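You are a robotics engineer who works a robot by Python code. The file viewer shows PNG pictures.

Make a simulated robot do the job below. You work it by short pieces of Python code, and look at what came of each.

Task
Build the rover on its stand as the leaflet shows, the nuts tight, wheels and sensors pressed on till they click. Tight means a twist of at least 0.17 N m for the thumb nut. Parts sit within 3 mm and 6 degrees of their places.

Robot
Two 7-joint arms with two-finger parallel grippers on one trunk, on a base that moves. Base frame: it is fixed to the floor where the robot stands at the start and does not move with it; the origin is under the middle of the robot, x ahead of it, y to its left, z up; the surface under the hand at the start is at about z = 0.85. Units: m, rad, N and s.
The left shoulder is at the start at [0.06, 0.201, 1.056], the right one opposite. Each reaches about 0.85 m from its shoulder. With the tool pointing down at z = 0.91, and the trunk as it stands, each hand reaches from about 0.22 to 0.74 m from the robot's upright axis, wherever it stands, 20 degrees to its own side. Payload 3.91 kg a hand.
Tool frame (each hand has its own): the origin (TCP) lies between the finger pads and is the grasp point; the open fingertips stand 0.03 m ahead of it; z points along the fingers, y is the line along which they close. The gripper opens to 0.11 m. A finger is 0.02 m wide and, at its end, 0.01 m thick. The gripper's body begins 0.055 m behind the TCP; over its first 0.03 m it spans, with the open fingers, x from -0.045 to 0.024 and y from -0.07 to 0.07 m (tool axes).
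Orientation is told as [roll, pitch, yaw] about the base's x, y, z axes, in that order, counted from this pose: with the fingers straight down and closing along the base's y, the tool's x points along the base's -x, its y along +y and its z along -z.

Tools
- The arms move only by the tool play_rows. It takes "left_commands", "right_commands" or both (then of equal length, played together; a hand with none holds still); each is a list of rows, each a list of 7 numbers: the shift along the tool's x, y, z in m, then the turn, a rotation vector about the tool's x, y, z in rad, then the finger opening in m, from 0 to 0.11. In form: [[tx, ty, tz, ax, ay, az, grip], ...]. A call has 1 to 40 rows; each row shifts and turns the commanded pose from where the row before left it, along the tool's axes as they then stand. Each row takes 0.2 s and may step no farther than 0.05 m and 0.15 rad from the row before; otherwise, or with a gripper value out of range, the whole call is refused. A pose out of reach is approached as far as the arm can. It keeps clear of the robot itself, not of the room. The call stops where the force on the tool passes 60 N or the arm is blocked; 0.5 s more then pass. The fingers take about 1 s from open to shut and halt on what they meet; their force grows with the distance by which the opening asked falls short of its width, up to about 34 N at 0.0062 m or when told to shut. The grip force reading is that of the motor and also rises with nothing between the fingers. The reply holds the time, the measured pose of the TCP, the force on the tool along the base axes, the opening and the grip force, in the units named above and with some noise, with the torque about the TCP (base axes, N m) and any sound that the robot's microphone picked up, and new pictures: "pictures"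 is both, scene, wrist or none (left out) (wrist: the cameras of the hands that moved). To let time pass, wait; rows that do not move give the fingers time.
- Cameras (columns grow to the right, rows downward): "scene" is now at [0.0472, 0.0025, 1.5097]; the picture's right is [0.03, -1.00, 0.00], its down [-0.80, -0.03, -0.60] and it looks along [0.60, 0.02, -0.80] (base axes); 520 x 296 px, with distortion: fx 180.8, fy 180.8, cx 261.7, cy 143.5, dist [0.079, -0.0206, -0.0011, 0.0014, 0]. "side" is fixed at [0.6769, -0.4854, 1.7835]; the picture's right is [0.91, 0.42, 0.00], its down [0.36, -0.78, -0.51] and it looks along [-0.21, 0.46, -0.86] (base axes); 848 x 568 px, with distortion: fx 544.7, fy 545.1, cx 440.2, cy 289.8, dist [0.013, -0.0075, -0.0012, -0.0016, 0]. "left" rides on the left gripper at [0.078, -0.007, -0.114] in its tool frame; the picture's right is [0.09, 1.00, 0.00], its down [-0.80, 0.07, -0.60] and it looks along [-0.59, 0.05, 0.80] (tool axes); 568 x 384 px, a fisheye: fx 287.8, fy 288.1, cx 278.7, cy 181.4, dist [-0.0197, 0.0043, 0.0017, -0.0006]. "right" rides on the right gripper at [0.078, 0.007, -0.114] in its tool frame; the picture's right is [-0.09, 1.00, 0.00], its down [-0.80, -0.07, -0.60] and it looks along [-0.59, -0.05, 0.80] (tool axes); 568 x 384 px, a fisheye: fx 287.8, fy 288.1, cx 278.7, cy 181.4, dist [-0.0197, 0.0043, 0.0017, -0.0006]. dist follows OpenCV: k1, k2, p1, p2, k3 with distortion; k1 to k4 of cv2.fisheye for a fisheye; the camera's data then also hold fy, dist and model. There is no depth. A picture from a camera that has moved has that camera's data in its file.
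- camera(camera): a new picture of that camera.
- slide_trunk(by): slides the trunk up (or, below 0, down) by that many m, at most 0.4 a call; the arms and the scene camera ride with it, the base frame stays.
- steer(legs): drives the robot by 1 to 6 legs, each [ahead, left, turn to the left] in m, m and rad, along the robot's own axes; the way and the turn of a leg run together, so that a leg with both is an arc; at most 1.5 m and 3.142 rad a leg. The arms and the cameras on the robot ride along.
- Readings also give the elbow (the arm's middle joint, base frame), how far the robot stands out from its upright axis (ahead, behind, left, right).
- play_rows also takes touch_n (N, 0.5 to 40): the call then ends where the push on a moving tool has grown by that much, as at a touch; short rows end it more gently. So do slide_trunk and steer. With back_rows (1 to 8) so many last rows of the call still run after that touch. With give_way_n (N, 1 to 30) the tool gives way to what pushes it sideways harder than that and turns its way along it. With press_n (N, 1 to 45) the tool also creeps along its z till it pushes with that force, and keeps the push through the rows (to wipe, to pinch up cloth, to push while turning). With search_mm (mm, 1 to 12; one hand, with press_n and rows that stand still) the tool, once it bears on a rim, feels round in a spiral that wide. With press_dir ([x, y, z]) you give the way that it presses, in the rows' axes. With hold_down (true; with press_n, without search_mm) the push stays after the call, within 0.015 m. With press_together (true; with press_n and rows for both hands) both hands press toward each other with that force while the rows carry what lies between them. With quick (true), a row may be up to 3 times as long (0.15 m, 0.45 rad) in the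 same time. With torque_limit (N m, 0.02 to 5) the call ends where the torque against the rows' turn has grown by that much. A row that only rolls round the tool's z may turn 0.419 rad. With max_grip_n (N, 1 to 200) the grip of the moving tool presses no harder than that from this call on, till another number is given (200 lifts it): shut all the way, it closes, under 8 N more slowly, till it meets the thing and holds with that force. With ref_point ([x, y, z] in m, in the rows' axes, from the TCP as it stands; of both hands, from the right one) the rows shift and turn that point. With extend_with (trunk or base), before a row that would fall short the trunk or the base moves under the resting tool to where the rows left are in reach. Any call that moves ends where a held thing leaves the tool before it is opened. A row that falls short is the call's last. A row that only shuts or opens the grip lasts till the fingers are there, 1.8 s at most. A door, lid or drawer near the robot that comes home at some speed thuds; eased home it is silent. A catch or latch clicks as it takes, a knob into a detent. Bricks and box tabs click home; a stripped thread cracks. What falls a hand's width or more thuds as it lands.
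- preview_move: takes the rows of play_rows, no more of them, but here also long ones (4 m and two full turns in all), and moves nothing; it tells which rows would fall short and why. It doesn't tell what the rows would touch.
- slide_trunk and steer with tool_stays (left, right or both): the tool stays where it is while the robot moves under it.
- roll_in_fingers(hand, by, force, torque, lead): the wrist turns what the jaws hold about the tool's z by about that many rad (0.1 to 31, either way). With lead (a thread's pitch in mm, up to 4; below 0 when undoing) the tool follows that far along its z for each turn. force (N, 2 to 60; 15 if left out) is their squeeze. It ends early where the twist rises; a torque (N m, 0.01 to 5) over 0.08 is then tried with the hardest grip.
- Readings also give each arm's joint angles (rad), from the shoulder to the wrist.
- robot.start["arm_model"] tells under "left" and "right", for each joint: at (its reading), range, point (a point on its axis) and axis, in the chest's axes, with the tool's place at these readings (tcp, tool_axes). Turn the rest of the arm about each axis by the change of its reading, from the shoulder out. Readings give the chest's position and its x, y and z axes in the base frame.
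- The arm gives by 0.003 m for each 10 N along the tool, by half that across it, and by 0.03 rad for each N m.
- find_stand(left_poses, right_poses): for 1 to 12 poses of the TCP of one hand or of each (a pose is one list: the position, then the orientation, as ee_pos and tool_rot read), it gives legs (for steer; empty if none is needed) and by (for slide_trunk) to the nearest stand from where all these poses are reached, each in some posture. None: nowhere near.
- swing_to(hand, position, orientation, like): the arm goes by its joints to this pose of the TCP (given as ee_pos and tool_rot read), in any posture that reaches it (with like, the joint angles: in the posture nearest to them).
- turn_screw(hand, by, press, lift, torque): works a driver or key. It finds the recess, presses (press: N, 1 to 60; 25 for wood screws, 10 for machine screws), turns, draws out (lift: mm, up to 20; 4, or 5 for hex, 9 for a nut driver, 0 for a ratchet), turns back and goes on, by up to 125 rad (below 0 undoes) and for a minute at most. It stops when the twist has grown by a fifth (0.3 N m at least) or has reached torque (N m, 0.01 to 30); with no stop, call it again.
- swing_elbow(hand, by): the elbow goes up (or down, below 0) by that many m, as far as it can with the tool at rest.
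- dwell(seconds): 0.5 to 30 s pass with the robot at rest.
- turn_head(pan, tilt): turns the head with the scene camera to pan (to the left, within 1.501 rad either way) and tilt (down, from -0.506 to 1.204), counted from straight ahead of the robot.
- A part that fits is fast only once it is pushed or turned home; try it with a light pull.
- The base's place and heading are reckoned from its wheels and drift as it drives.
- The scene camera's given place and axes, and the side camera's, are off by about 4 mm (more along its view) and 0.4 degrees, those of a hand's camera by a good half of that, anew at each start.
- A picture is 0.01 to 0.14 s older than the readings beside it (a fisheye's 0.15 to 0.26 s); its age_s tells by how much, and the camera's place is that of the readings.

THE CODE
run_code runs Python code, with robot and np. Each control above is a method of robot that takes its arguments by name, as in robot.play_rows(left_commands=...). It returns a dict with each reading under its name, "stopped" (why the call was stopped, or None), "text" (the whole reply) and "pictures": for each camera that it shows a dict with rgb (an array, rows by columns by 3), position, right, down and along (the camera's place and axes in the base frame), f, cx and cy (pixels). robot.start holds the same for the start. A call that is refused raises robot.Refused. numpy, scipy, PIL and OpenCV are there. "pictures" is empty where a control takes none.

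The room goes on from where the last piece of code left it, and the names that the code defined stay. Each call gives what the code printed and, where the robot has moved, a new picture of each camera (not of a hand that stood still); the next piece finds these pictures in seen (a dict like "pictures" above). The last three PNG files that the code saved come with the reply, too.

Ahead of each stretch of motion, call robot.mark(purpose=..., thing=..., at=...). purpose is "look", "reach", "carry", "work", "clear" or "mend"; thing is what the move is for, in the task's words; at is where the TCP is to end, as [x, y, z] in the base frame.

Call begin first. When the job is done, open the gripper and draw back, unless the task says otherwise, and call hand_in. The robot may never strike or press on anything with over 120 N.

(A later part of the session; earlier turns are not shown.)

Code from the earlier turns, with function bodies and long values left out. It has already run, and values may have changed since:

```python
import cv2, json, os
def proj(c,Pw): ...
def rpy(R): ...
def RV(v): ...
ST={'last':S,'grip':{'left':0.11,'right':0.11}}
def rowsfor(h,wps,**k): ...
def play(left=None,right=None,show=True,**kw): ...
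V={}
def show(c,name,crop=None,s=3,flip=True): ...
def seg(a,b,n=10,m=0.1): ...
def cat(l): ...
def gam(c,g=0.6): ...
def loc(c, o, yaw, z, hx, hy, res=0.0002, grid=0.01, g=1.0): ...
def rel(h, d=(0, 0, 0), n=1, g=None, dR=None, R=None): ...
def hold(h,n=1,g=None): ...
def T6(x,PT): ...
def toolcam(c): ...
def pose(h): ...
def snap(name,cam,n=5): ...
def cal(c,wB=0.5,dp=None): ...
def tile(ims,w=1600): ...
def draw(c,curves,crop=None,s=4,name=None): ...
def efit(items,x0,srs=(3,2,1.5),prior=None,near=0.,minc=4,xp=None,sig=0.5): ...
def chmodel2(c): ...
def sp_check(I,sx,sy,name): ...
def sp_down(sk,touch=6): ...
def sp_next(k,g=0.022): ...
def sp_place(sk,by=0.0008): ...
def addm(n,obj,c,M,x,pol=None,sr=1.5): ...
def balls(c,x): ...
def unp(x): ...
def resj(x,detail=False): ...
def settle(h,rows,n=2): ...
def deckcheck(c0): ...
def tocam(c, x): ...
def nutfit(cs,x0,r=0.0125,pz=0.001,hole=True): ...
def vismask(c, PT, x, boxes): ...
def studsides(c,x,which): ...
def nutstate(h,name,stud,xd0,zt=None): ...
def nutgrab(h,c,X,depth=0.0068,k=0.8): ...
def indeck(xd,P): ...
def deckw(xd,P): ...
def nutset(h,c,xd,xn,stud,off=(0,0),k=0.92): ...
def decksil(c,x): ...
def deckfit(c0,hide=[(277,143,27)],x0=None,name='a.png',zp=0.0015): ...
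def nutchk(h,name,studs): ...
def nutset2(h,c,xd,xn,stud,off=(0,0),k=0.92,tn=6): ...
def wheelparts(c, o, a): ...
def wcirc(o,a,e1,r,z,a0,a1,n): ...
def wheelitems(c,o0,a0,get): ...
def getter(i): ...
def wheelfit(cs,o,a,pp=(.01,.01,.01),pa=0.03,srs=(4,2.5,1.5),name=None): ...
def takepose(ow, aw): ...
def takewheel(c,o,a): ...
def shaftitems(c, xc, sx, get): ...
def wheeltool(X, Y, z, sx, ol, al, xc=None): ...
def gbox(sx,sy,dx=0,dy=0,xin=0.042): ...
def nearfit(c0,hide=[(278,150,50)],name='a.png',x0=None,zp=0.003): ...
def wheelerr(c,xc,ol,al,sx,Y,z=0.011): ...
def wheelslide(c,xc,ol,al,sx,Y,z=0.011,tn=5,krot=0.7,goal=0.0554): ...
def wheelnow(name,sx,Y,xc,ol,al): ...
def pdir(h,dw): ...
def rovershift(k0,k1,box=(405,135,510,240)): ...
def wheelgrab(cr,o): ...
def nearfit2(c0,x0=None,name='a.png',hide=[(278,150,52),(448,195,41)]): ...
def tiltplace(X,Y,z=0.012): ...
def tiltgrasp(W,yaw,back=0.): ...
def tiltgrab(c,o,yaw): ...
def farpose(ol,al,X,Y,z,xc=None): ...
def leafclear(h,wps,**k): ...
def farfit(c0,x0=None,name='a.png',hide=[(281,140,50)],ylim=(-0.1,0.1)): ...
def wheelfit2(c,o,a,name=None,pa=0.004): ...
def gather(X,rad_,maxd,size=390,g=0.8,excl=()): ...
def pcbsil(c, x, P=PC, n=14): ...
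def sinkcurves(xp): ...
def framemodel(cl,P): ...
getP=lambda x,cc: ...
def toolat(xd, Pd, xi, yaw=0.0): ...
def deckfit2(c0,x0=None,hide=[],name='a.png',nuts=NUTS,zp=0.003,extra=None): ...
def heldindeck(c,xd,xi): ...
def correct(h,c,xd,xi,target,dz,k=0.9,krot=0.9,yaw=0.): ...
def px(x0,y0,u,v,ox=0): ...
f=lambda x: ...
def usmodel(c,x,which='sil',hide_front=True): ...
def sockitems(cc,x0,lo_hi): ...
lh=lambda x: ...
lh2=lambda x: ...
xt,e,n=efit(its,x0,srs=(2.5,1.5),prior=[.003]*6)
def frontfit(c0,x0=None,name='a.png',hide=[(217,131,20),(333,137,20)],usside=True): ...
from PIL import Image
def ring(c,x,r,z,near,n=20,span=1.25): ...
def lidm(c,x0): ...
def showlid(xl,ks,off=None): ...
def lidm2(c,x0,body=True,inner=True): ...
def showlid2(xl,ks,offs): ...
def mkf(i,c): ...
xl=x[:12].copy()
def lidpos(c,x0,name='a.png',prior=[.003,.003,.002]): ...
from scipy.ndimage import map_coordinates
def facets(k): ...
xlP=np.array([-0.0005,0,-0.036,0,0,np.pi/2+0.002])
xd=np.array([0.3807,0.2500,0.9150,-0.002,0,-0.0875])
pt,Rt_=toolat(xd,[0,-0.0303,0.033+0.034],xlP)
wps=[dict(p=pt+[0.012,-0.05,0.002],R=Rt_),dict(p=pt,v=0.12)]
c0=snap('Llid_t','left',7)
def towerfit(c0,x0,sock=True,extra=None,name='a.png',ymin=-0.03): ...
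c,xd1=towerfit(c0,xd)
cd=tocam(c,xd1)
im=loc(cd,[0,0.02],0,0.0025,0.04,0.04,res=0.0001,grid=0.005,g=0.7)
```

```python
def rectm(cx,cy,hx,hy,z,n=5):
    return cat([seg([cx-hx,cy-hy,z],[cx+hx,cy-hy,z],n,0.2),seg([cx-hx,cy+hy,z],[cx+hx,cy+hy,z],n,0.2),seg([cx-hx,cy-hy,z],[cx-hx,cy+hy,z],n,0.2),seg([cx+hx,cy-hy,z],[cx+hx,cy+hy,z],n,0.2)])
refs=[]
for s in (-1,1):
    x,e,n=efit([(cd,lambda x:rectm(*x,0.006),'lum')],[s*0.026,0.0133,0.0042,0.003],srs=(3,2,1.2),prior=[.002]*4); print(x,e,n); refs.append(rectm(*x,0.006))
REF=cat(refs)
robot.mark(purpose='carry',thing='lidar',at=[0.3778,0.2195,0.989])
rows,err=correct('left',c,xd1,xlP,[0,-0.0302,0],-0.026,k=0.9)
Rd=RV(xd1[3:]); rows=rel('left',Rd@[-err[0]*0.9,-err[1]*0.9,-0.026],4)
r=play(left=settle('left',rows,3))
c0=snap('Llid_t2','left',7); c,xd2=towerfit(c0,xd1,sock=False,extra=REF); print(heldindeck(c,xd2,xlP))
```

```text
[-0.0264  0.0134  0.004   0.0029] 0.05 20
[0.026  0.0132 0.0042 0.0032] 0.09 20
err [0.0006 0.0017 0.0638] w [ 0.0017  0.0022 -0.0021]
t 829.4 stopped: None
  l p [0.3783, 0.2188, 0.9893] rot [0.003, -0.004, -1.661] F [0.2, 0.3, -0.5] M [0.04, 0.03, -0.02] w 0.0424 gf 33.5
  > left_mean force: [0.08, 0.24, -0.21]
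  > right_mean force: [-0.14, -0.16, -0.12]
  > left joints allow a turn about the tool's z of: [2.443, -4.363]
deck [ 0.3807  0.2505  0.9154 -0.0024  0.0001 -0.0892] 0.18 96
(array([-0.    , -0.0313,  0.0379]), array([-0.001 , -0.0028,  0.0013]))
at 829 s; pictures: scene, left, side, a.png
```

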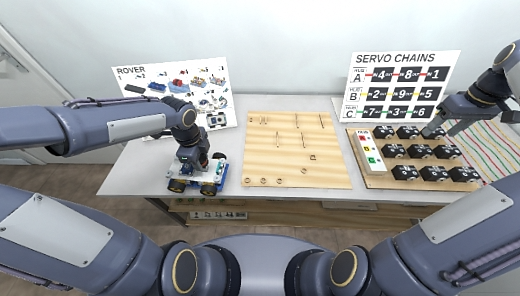

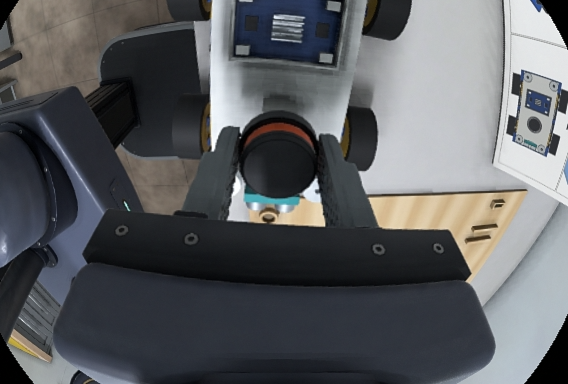

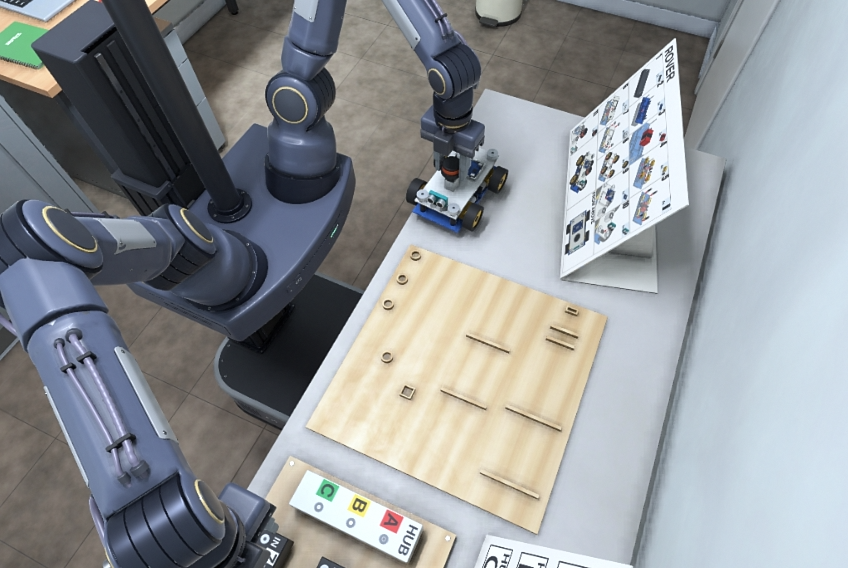

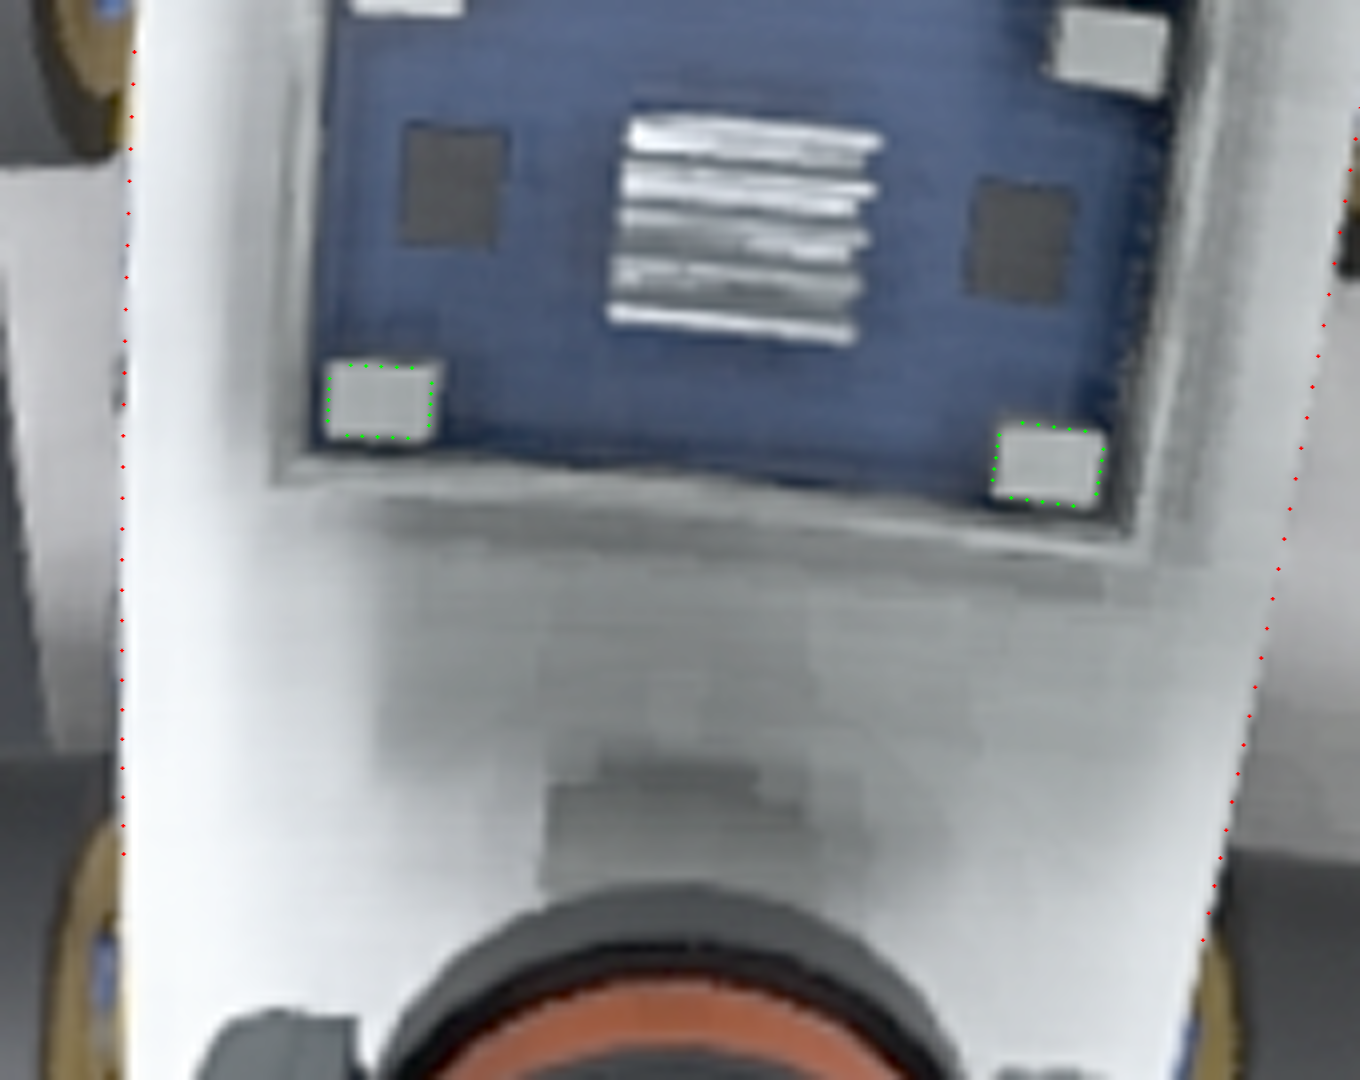

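```python
robot.mark(purpose='work',thing='lidar',at=[0.3784,0.2197,0.977])
Rd=RV(xd2[3:])
rows=rel('left',Rd@[0,0.0007,-0.002],1)+rel('left',[0,0,-0.0125],5)+hold('left',1)
r=play(left=rows,touch_n=5)
c0=snap('Llid_t3','left',7); c,xd3=towerfit(c0,xd2,sock=False,extra=REF); print(heldindeck(c,xd3,xlP))
```

```text
t 830.9 stopped: stopped in row 5 (left hand): the force on the tool changed by as much as was asked; the commanded pose now lies on the row's line, as far along as the tool got
  l p [0.3793, 0.2203, 0.9818] rot [0.003, -0.006, -1.661] F [-0.1, -0.5, 0.8] M [-0.02, -0.02, 0.0] w 0.0424 gf 34.4
  > left joints allow a turn about the tool's z of: [2.269, -4.363]
  > stopped in row 5 (left hand): the force on the tool changed by as much as was asked; the commanded pose now lies on the row's line, as far along as the tool got
deck [ 0.3808  0.2502  0.9145 -0.0024  0.0008 -0.09  ] 0.18 98
(array([ 0.0005, -0.0299,  0.0313]), array([-0.0031, -0.0034,  0.002 ]))
at 831 s; pictures: scene, left, side, a.png
```

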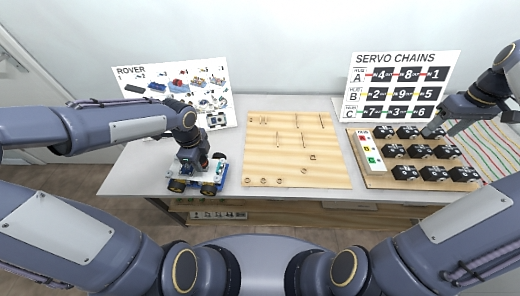

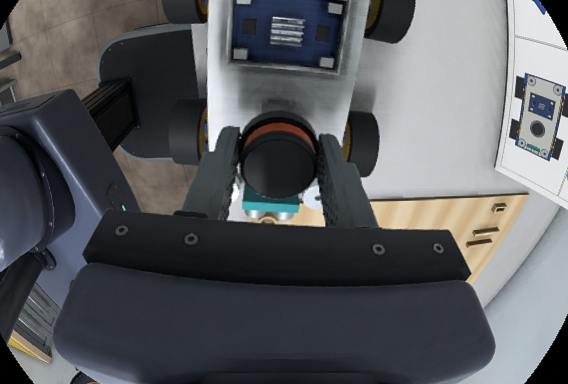

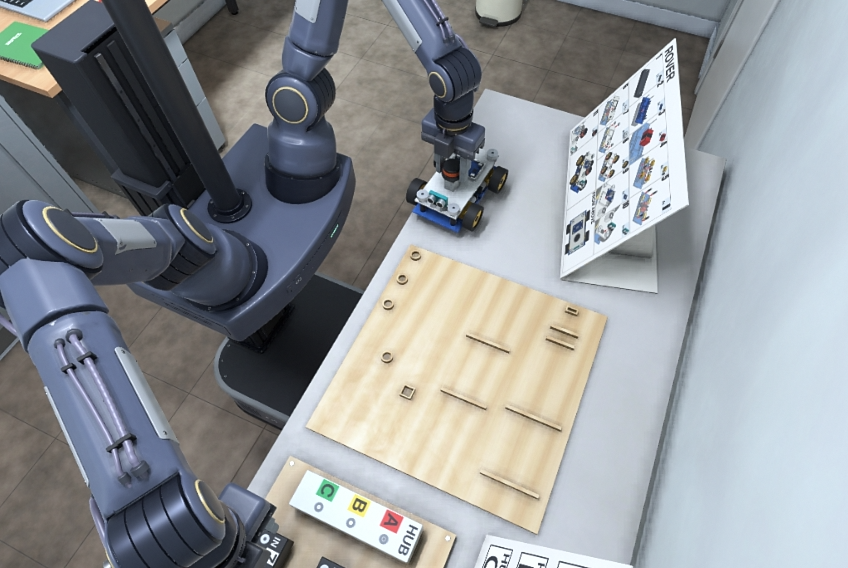

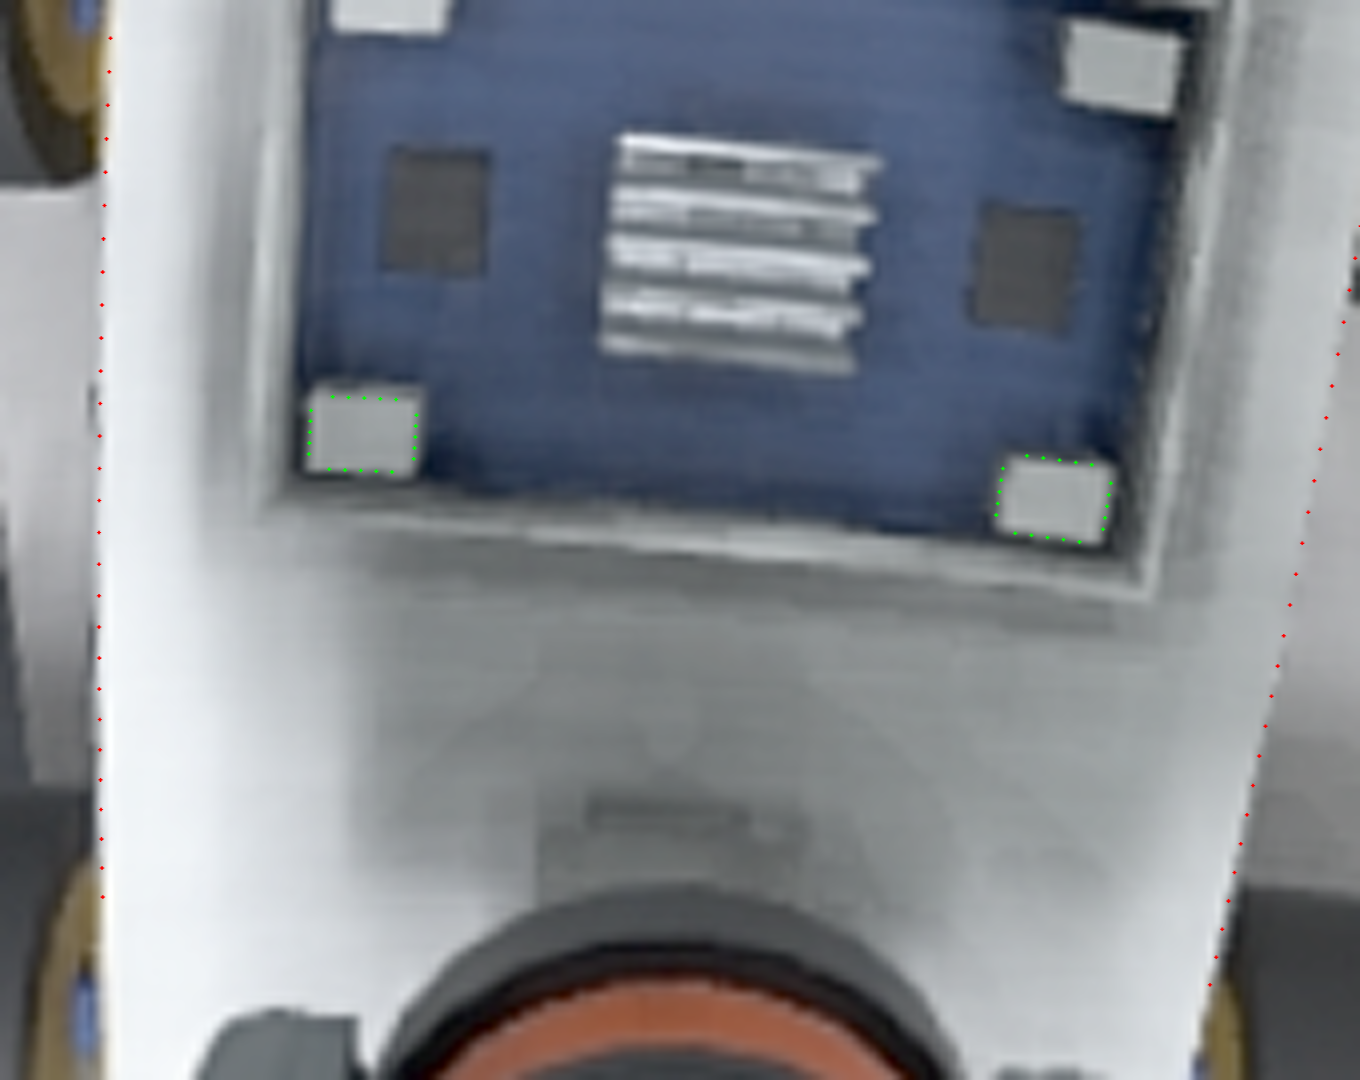

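```python
robot.mark(purpose='work',thing='lidar',at=[0.3787,0.220,0.976])
r=play(left=hold('left',3),press_n=12,search_mm=2)
c0=snap('Llid_t4','left',7); c,xd4=towerfit(c0,xd3,sock=False,extra=REF); print(heldindeck(c,xd4,xlP))
```

```text
t 833.2 stopped: stopped in row 3 (left hand): it sank and bears again, or is held from two sides; the commanded pose is now the measured one
  l p [0.3793, 0.2199, 0.9761] rot [0.001, -0.002, -1.659] F [-1.8, -1.1, 2.2] M [0.02, -0.11, 0.05] w 0.0424 gf 34.2
  > left_mean force: [-1.29, -0.93, 6.39]
  > right_mean force: [0.11, 0.03, -0.3]
  > left joints allow a turn about the tool's z of: [1.92, -4.363]
  > the left tool went since the first touch: [-0.0001, -0.0001, -0.0049]
  > heard: snap
  > stopped in row 3 (left hand): it sank and bears again, or is held from two sides; the commanded pose is now the measured one
deck [ 0.3816  0.2514  0.9152 -0.0026  0.0013 -0.087 ] 0.17 98
(array([-0.0001, -0.031 ,  0.0256]), array([ 0.0014, -0.0018,  0.001 ]))
at 833 s; pictures: scene, left, side, a.png
```

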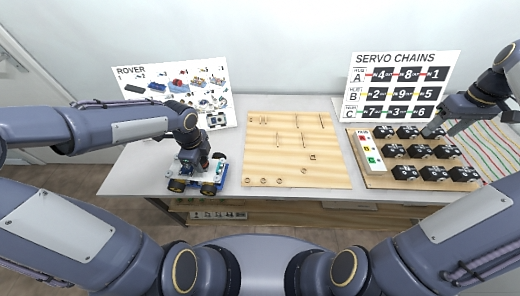

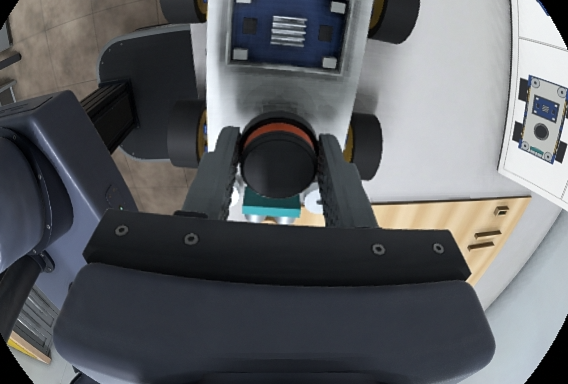

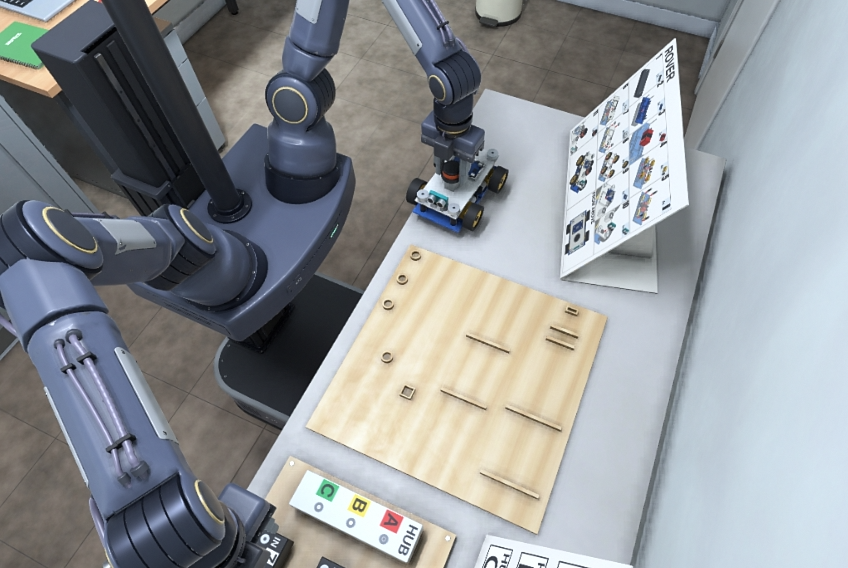

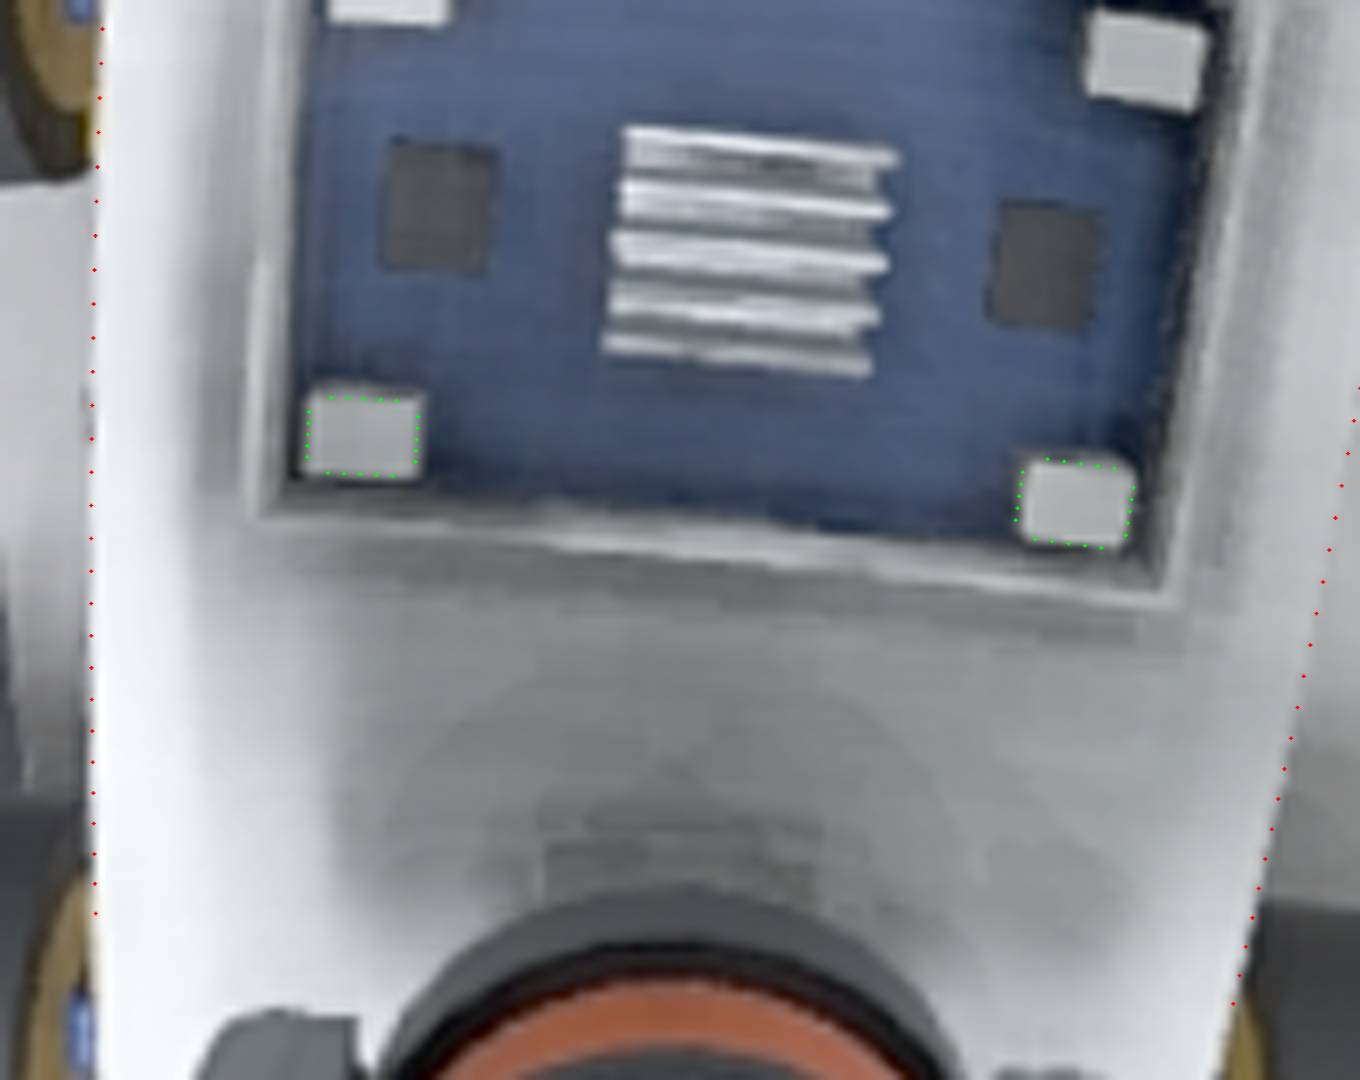

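```python
robot.mark(purpose='work',thing='lidar',at=[0.3793,0.2199,0.977])
r=play(left=settle('left',rel('left',[0,0,0.0011],2),3))
c0=snap('Llid_t5','left',7); c,xd5=towerfit(c0,xd4,sock=False,extra=REF,name=None); print(heldindeck(c,xd5,xlP))
```

```text
t 834.3 stopped: None
  l p [0.3793, 0.2199, 0.9761] rot [0.001, -0.002, -1.659] F [0.1, 1.2, -5.3] M [0.07, -0.1, 0.04] w 0.0424 gf 34.2
  > left_mean force: [-0.14, 0.78, -4.41]
  > right_mean force: [-0.46, -0.09, 0.04]
  > left joints allow a turn about the tool's z of: [1.92, -4.363]
deck [ 0.3816  0.2514  0.9152 -0.0028  0.0018 -0.0865] 0.17 98
(array([-0.0002, -0.031 ,  0.0256]), array([ 0.0017, -0.0021,  0.0005]))
at 834 s; pictures: scene, side
```

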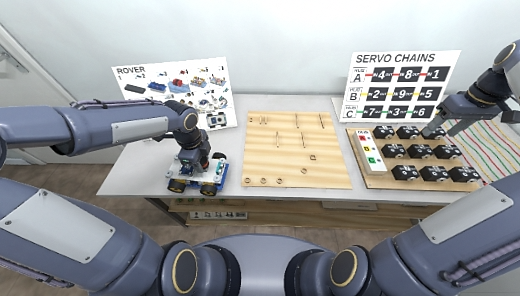

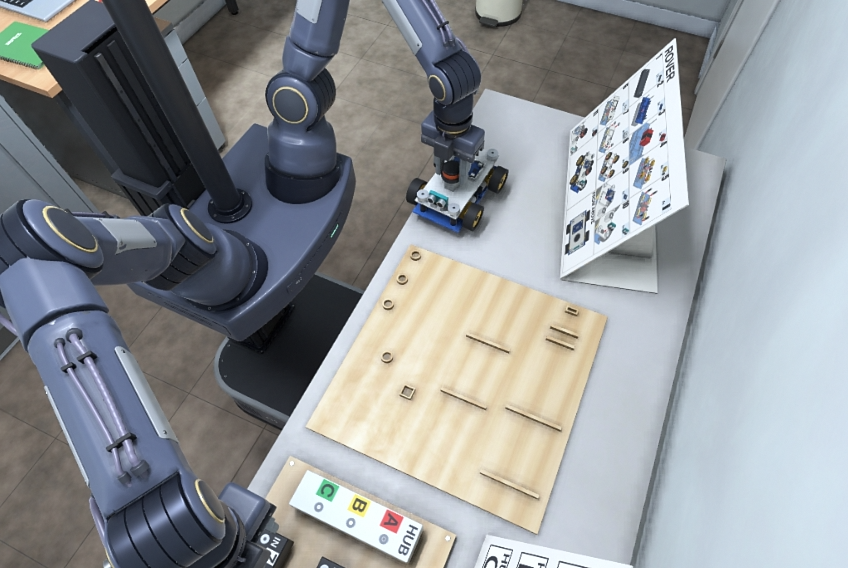

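```python
robot.mark(purpose='clear',thing='lidar',at=[0.385,0.30,1.09])
r=play(left=rel('left',[0,0,-0.0006],1)+hold('left',1)+hold('left',2,g=0.060))
p,R=pose('left')
wps=[dict(p=p+[0,0,0.045],g=0.075,v=0.12),dict(p=[0.385,0.30,1.09],g=0.11)]
print(leafclear('left',wps))
r=play(left=settle('left',rowsfor('left',wps)))
c0=snap('Lfin','left',9); show(gam(c0,0.8),'z.png',(190,0,380,200),6)
s0=snap('Sfin','side',9); show(s0,'z2.png',(395,125,525,245),9)
```

```text
t 835.6 stopped: None
  l p [0.3768, 0.2197, 0.9774] rot [-0.002, -0.001, -1.658] F [-0.7, 0.0, -0.4] M [0.02, -0.04, -0.02] w 0.0596 gf 0.1
  > left_mean force: [-0.05, 0.87, -0.87]
  > right_mean force: [-0.19, 0.14, -0.06]
  > left joints allow a turn about the tool's z of: [1.92, -4.363]
0.2290995751813076
t 837.7 stopped: None
  l p [0.3857, 0.3008, 1.0911] rot [-0.002, 0.001, -1.66] F [0.2, -0.1, -0.4] M [0.0, 0.0, 0.02] w 0.1096 gf 0.1
  > left_mean force: [-0.07, 0.3, 0.22]
  > right_mean force: [0.31, 0.22, -0.44]
  > left joints allow a turn about the tool's z of: [1.396, -4.538]
at 838 s; pictures: scene, left, side, z.png, z2.png
```

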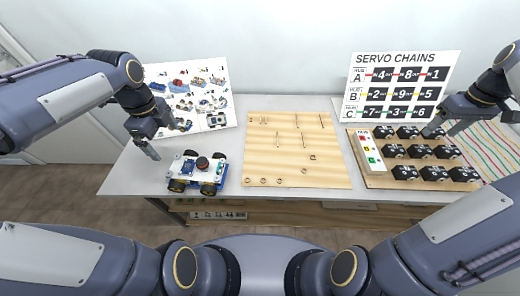

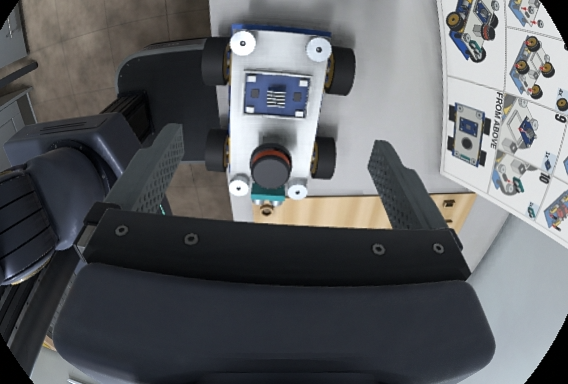

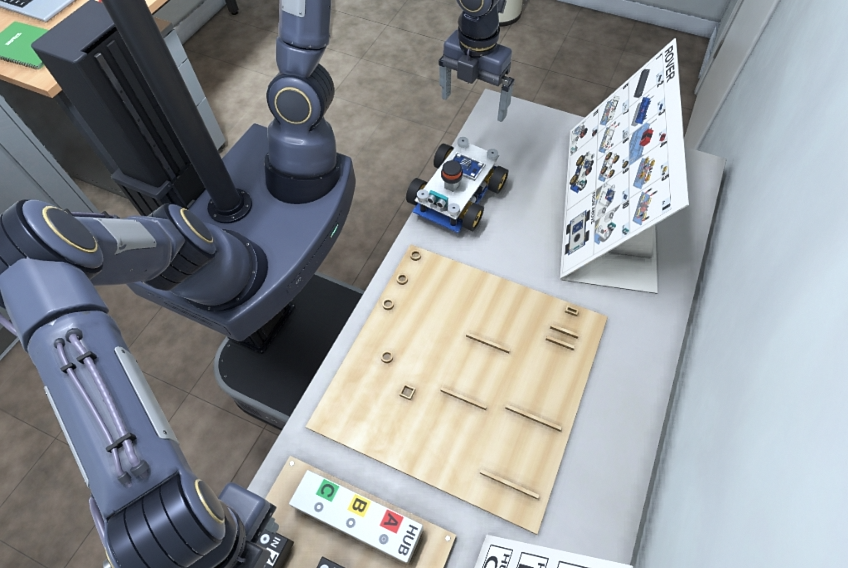

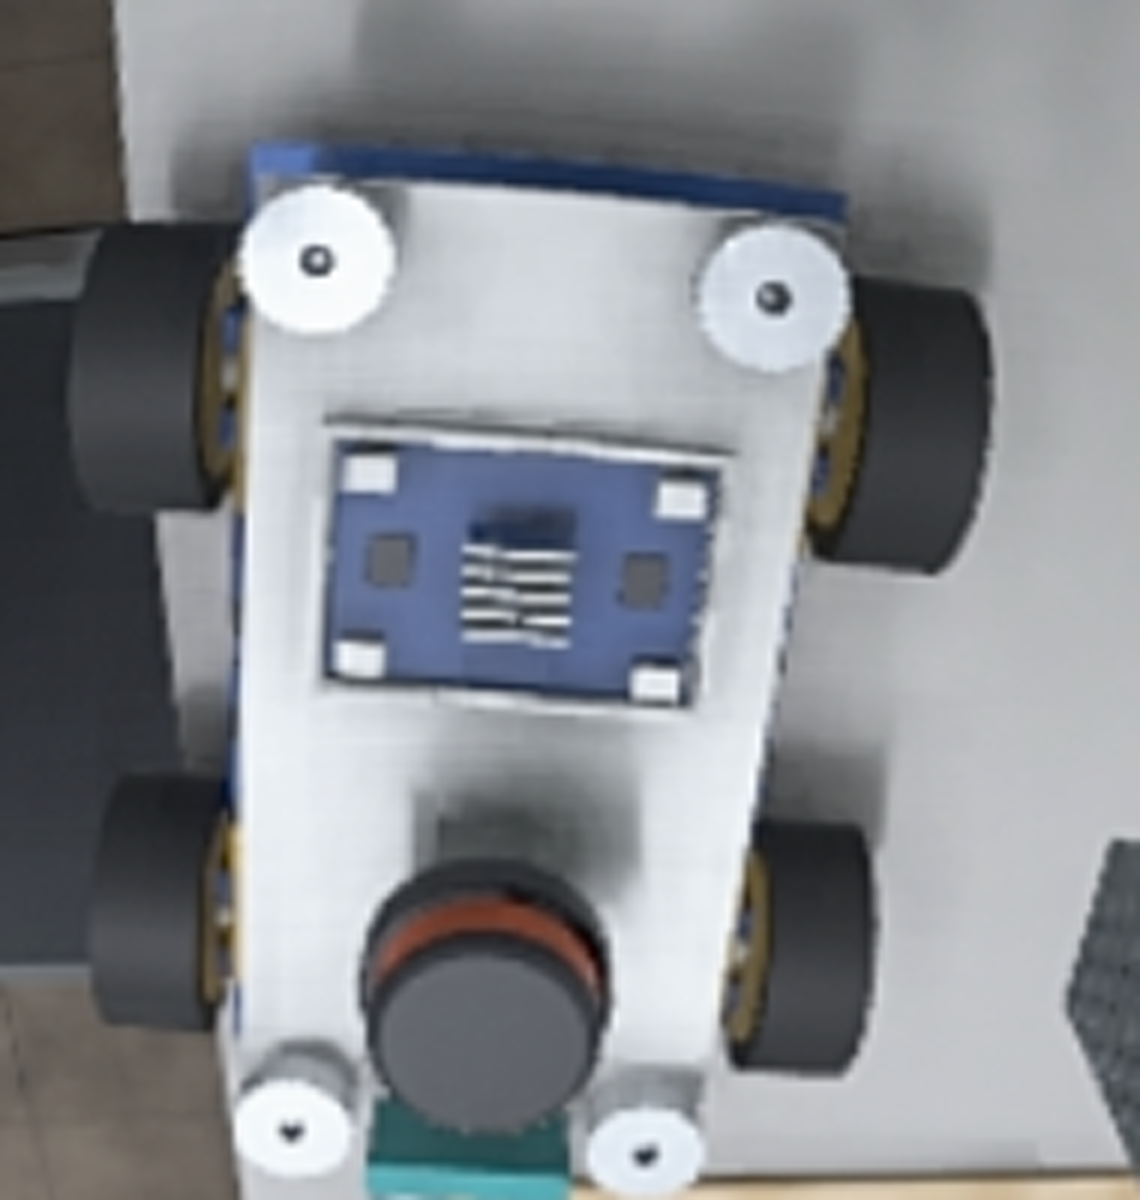

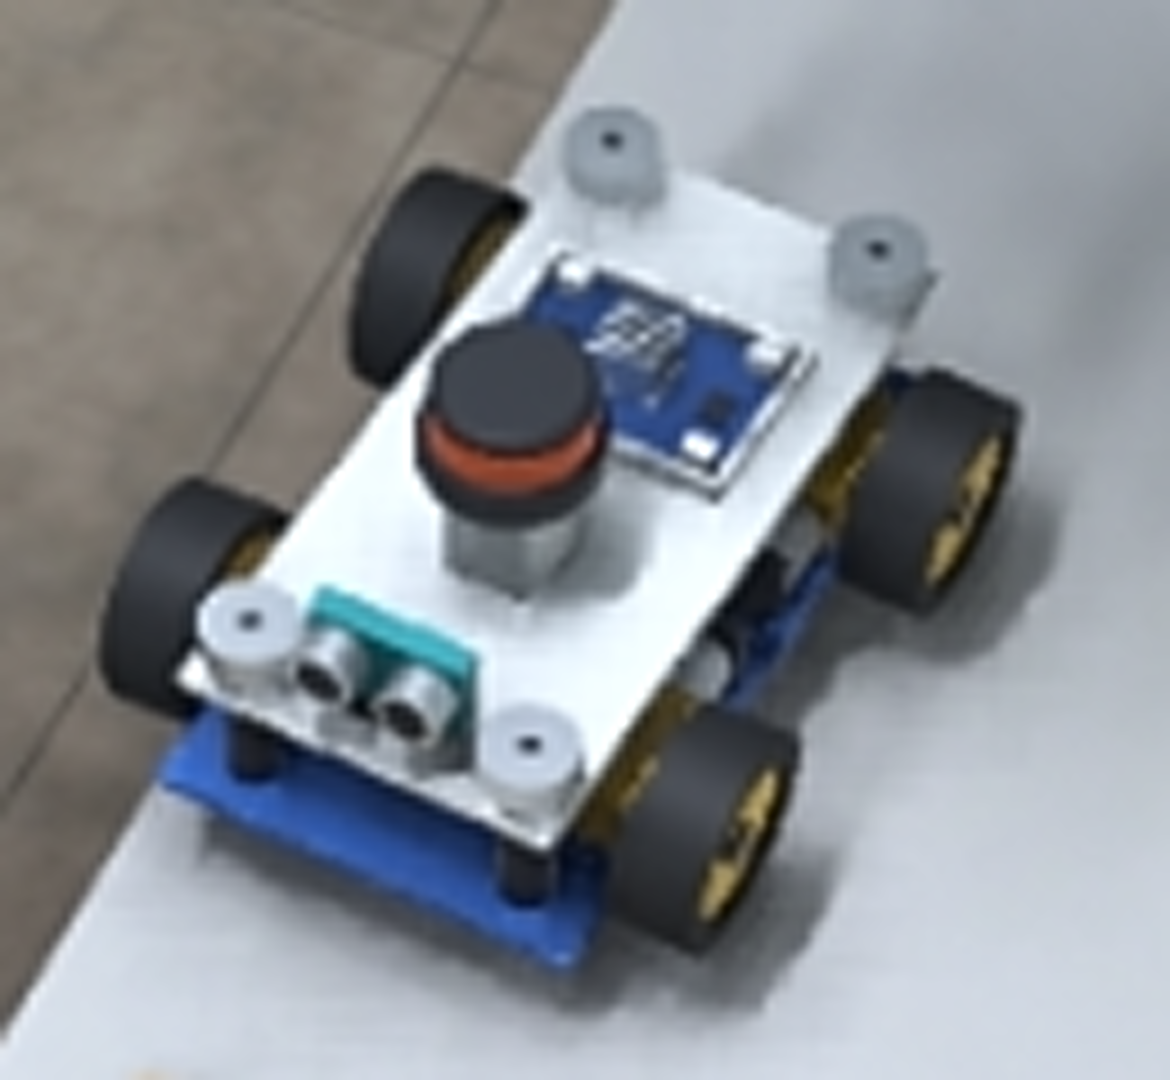

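```python
c,xf=deckfit2(V['Lfin'],x0=xd5,hide=[(270,168,26),(268,196,22)],name=None)
cdf=tocam(c,xf)
x0=xl.copy(); dz=0.058-xl[2]; x0[[2,5,6,8,10,11]]+=dz; x0[:2]=[0,-0.0303]
print('lidar top in deck frame',lidpos(cdf,x0,name=None))
# controller chips by two views
c1=tocam(cal(V['Llid_t5']),xd5)
for s in(-1,1):
    f=lambda x:rectm(x[0],x[1],x[3],x[4],x[2])
    x,e,n=efit([(cdf,f),(c1,f)],[s*0.0218,0.0303,0.004,0.004,0.005],srs=(2.5,1.5,1.2),prior=[.002,.002,.004,.001,.001],minc=3); print('chip',x,e,n)
top=loc(cdf,[0,0],np.pi/2,0.0,0.115,0.095,res=0.0003,grid=0,g=0.8)
lf=cv2.resize(V['Lfin']['rgb'][0:215,435:568],None,fx=4,fy=4,interpolation=cv2.INTER_CUBIC)
Image.fromarray(tile([top,lf])).save('t.png')
print(pose('right')[0],ST['grip'])
```

```text
deck [ 0.3805  0.2494  0.9165 -0.0033  0.0019 -0.087 ] 0.21 126
lidar [-0.0001 -0.0302  0.058 ] 0.18 79
lidar top in deck frame [-0.0001 -0.0302  0.058 ]
chip [-0.0225  0.0303 -0.0017  0.0044  0.0052] 0.15 40
chip [ 0.0224  0.0303 -0.0012  0.0042  0.0053] 0.14 40
[ 0.4505 -0.5217  1.0907] {'left': 0.11, 'right': 0.06}
at 838 s; pictures: t.png
```

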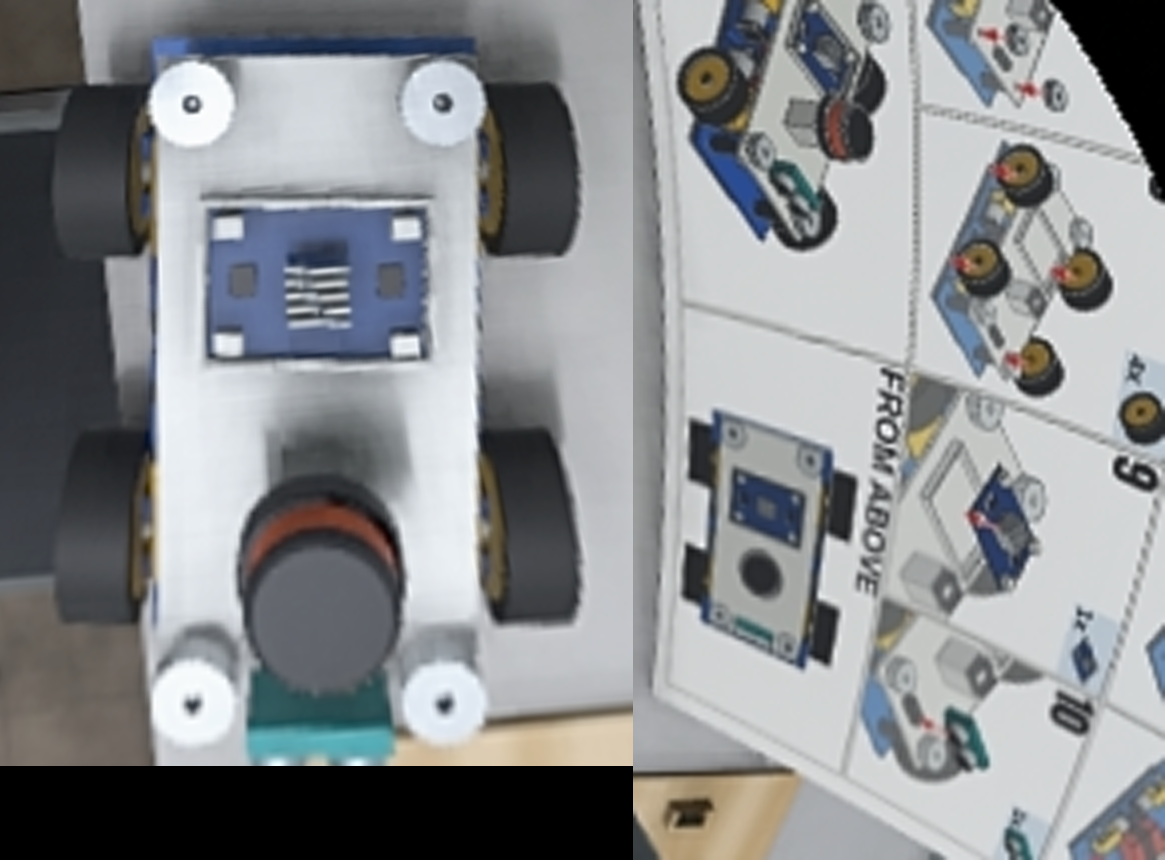

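Request:
hand_in()

```text
Handed in.
```

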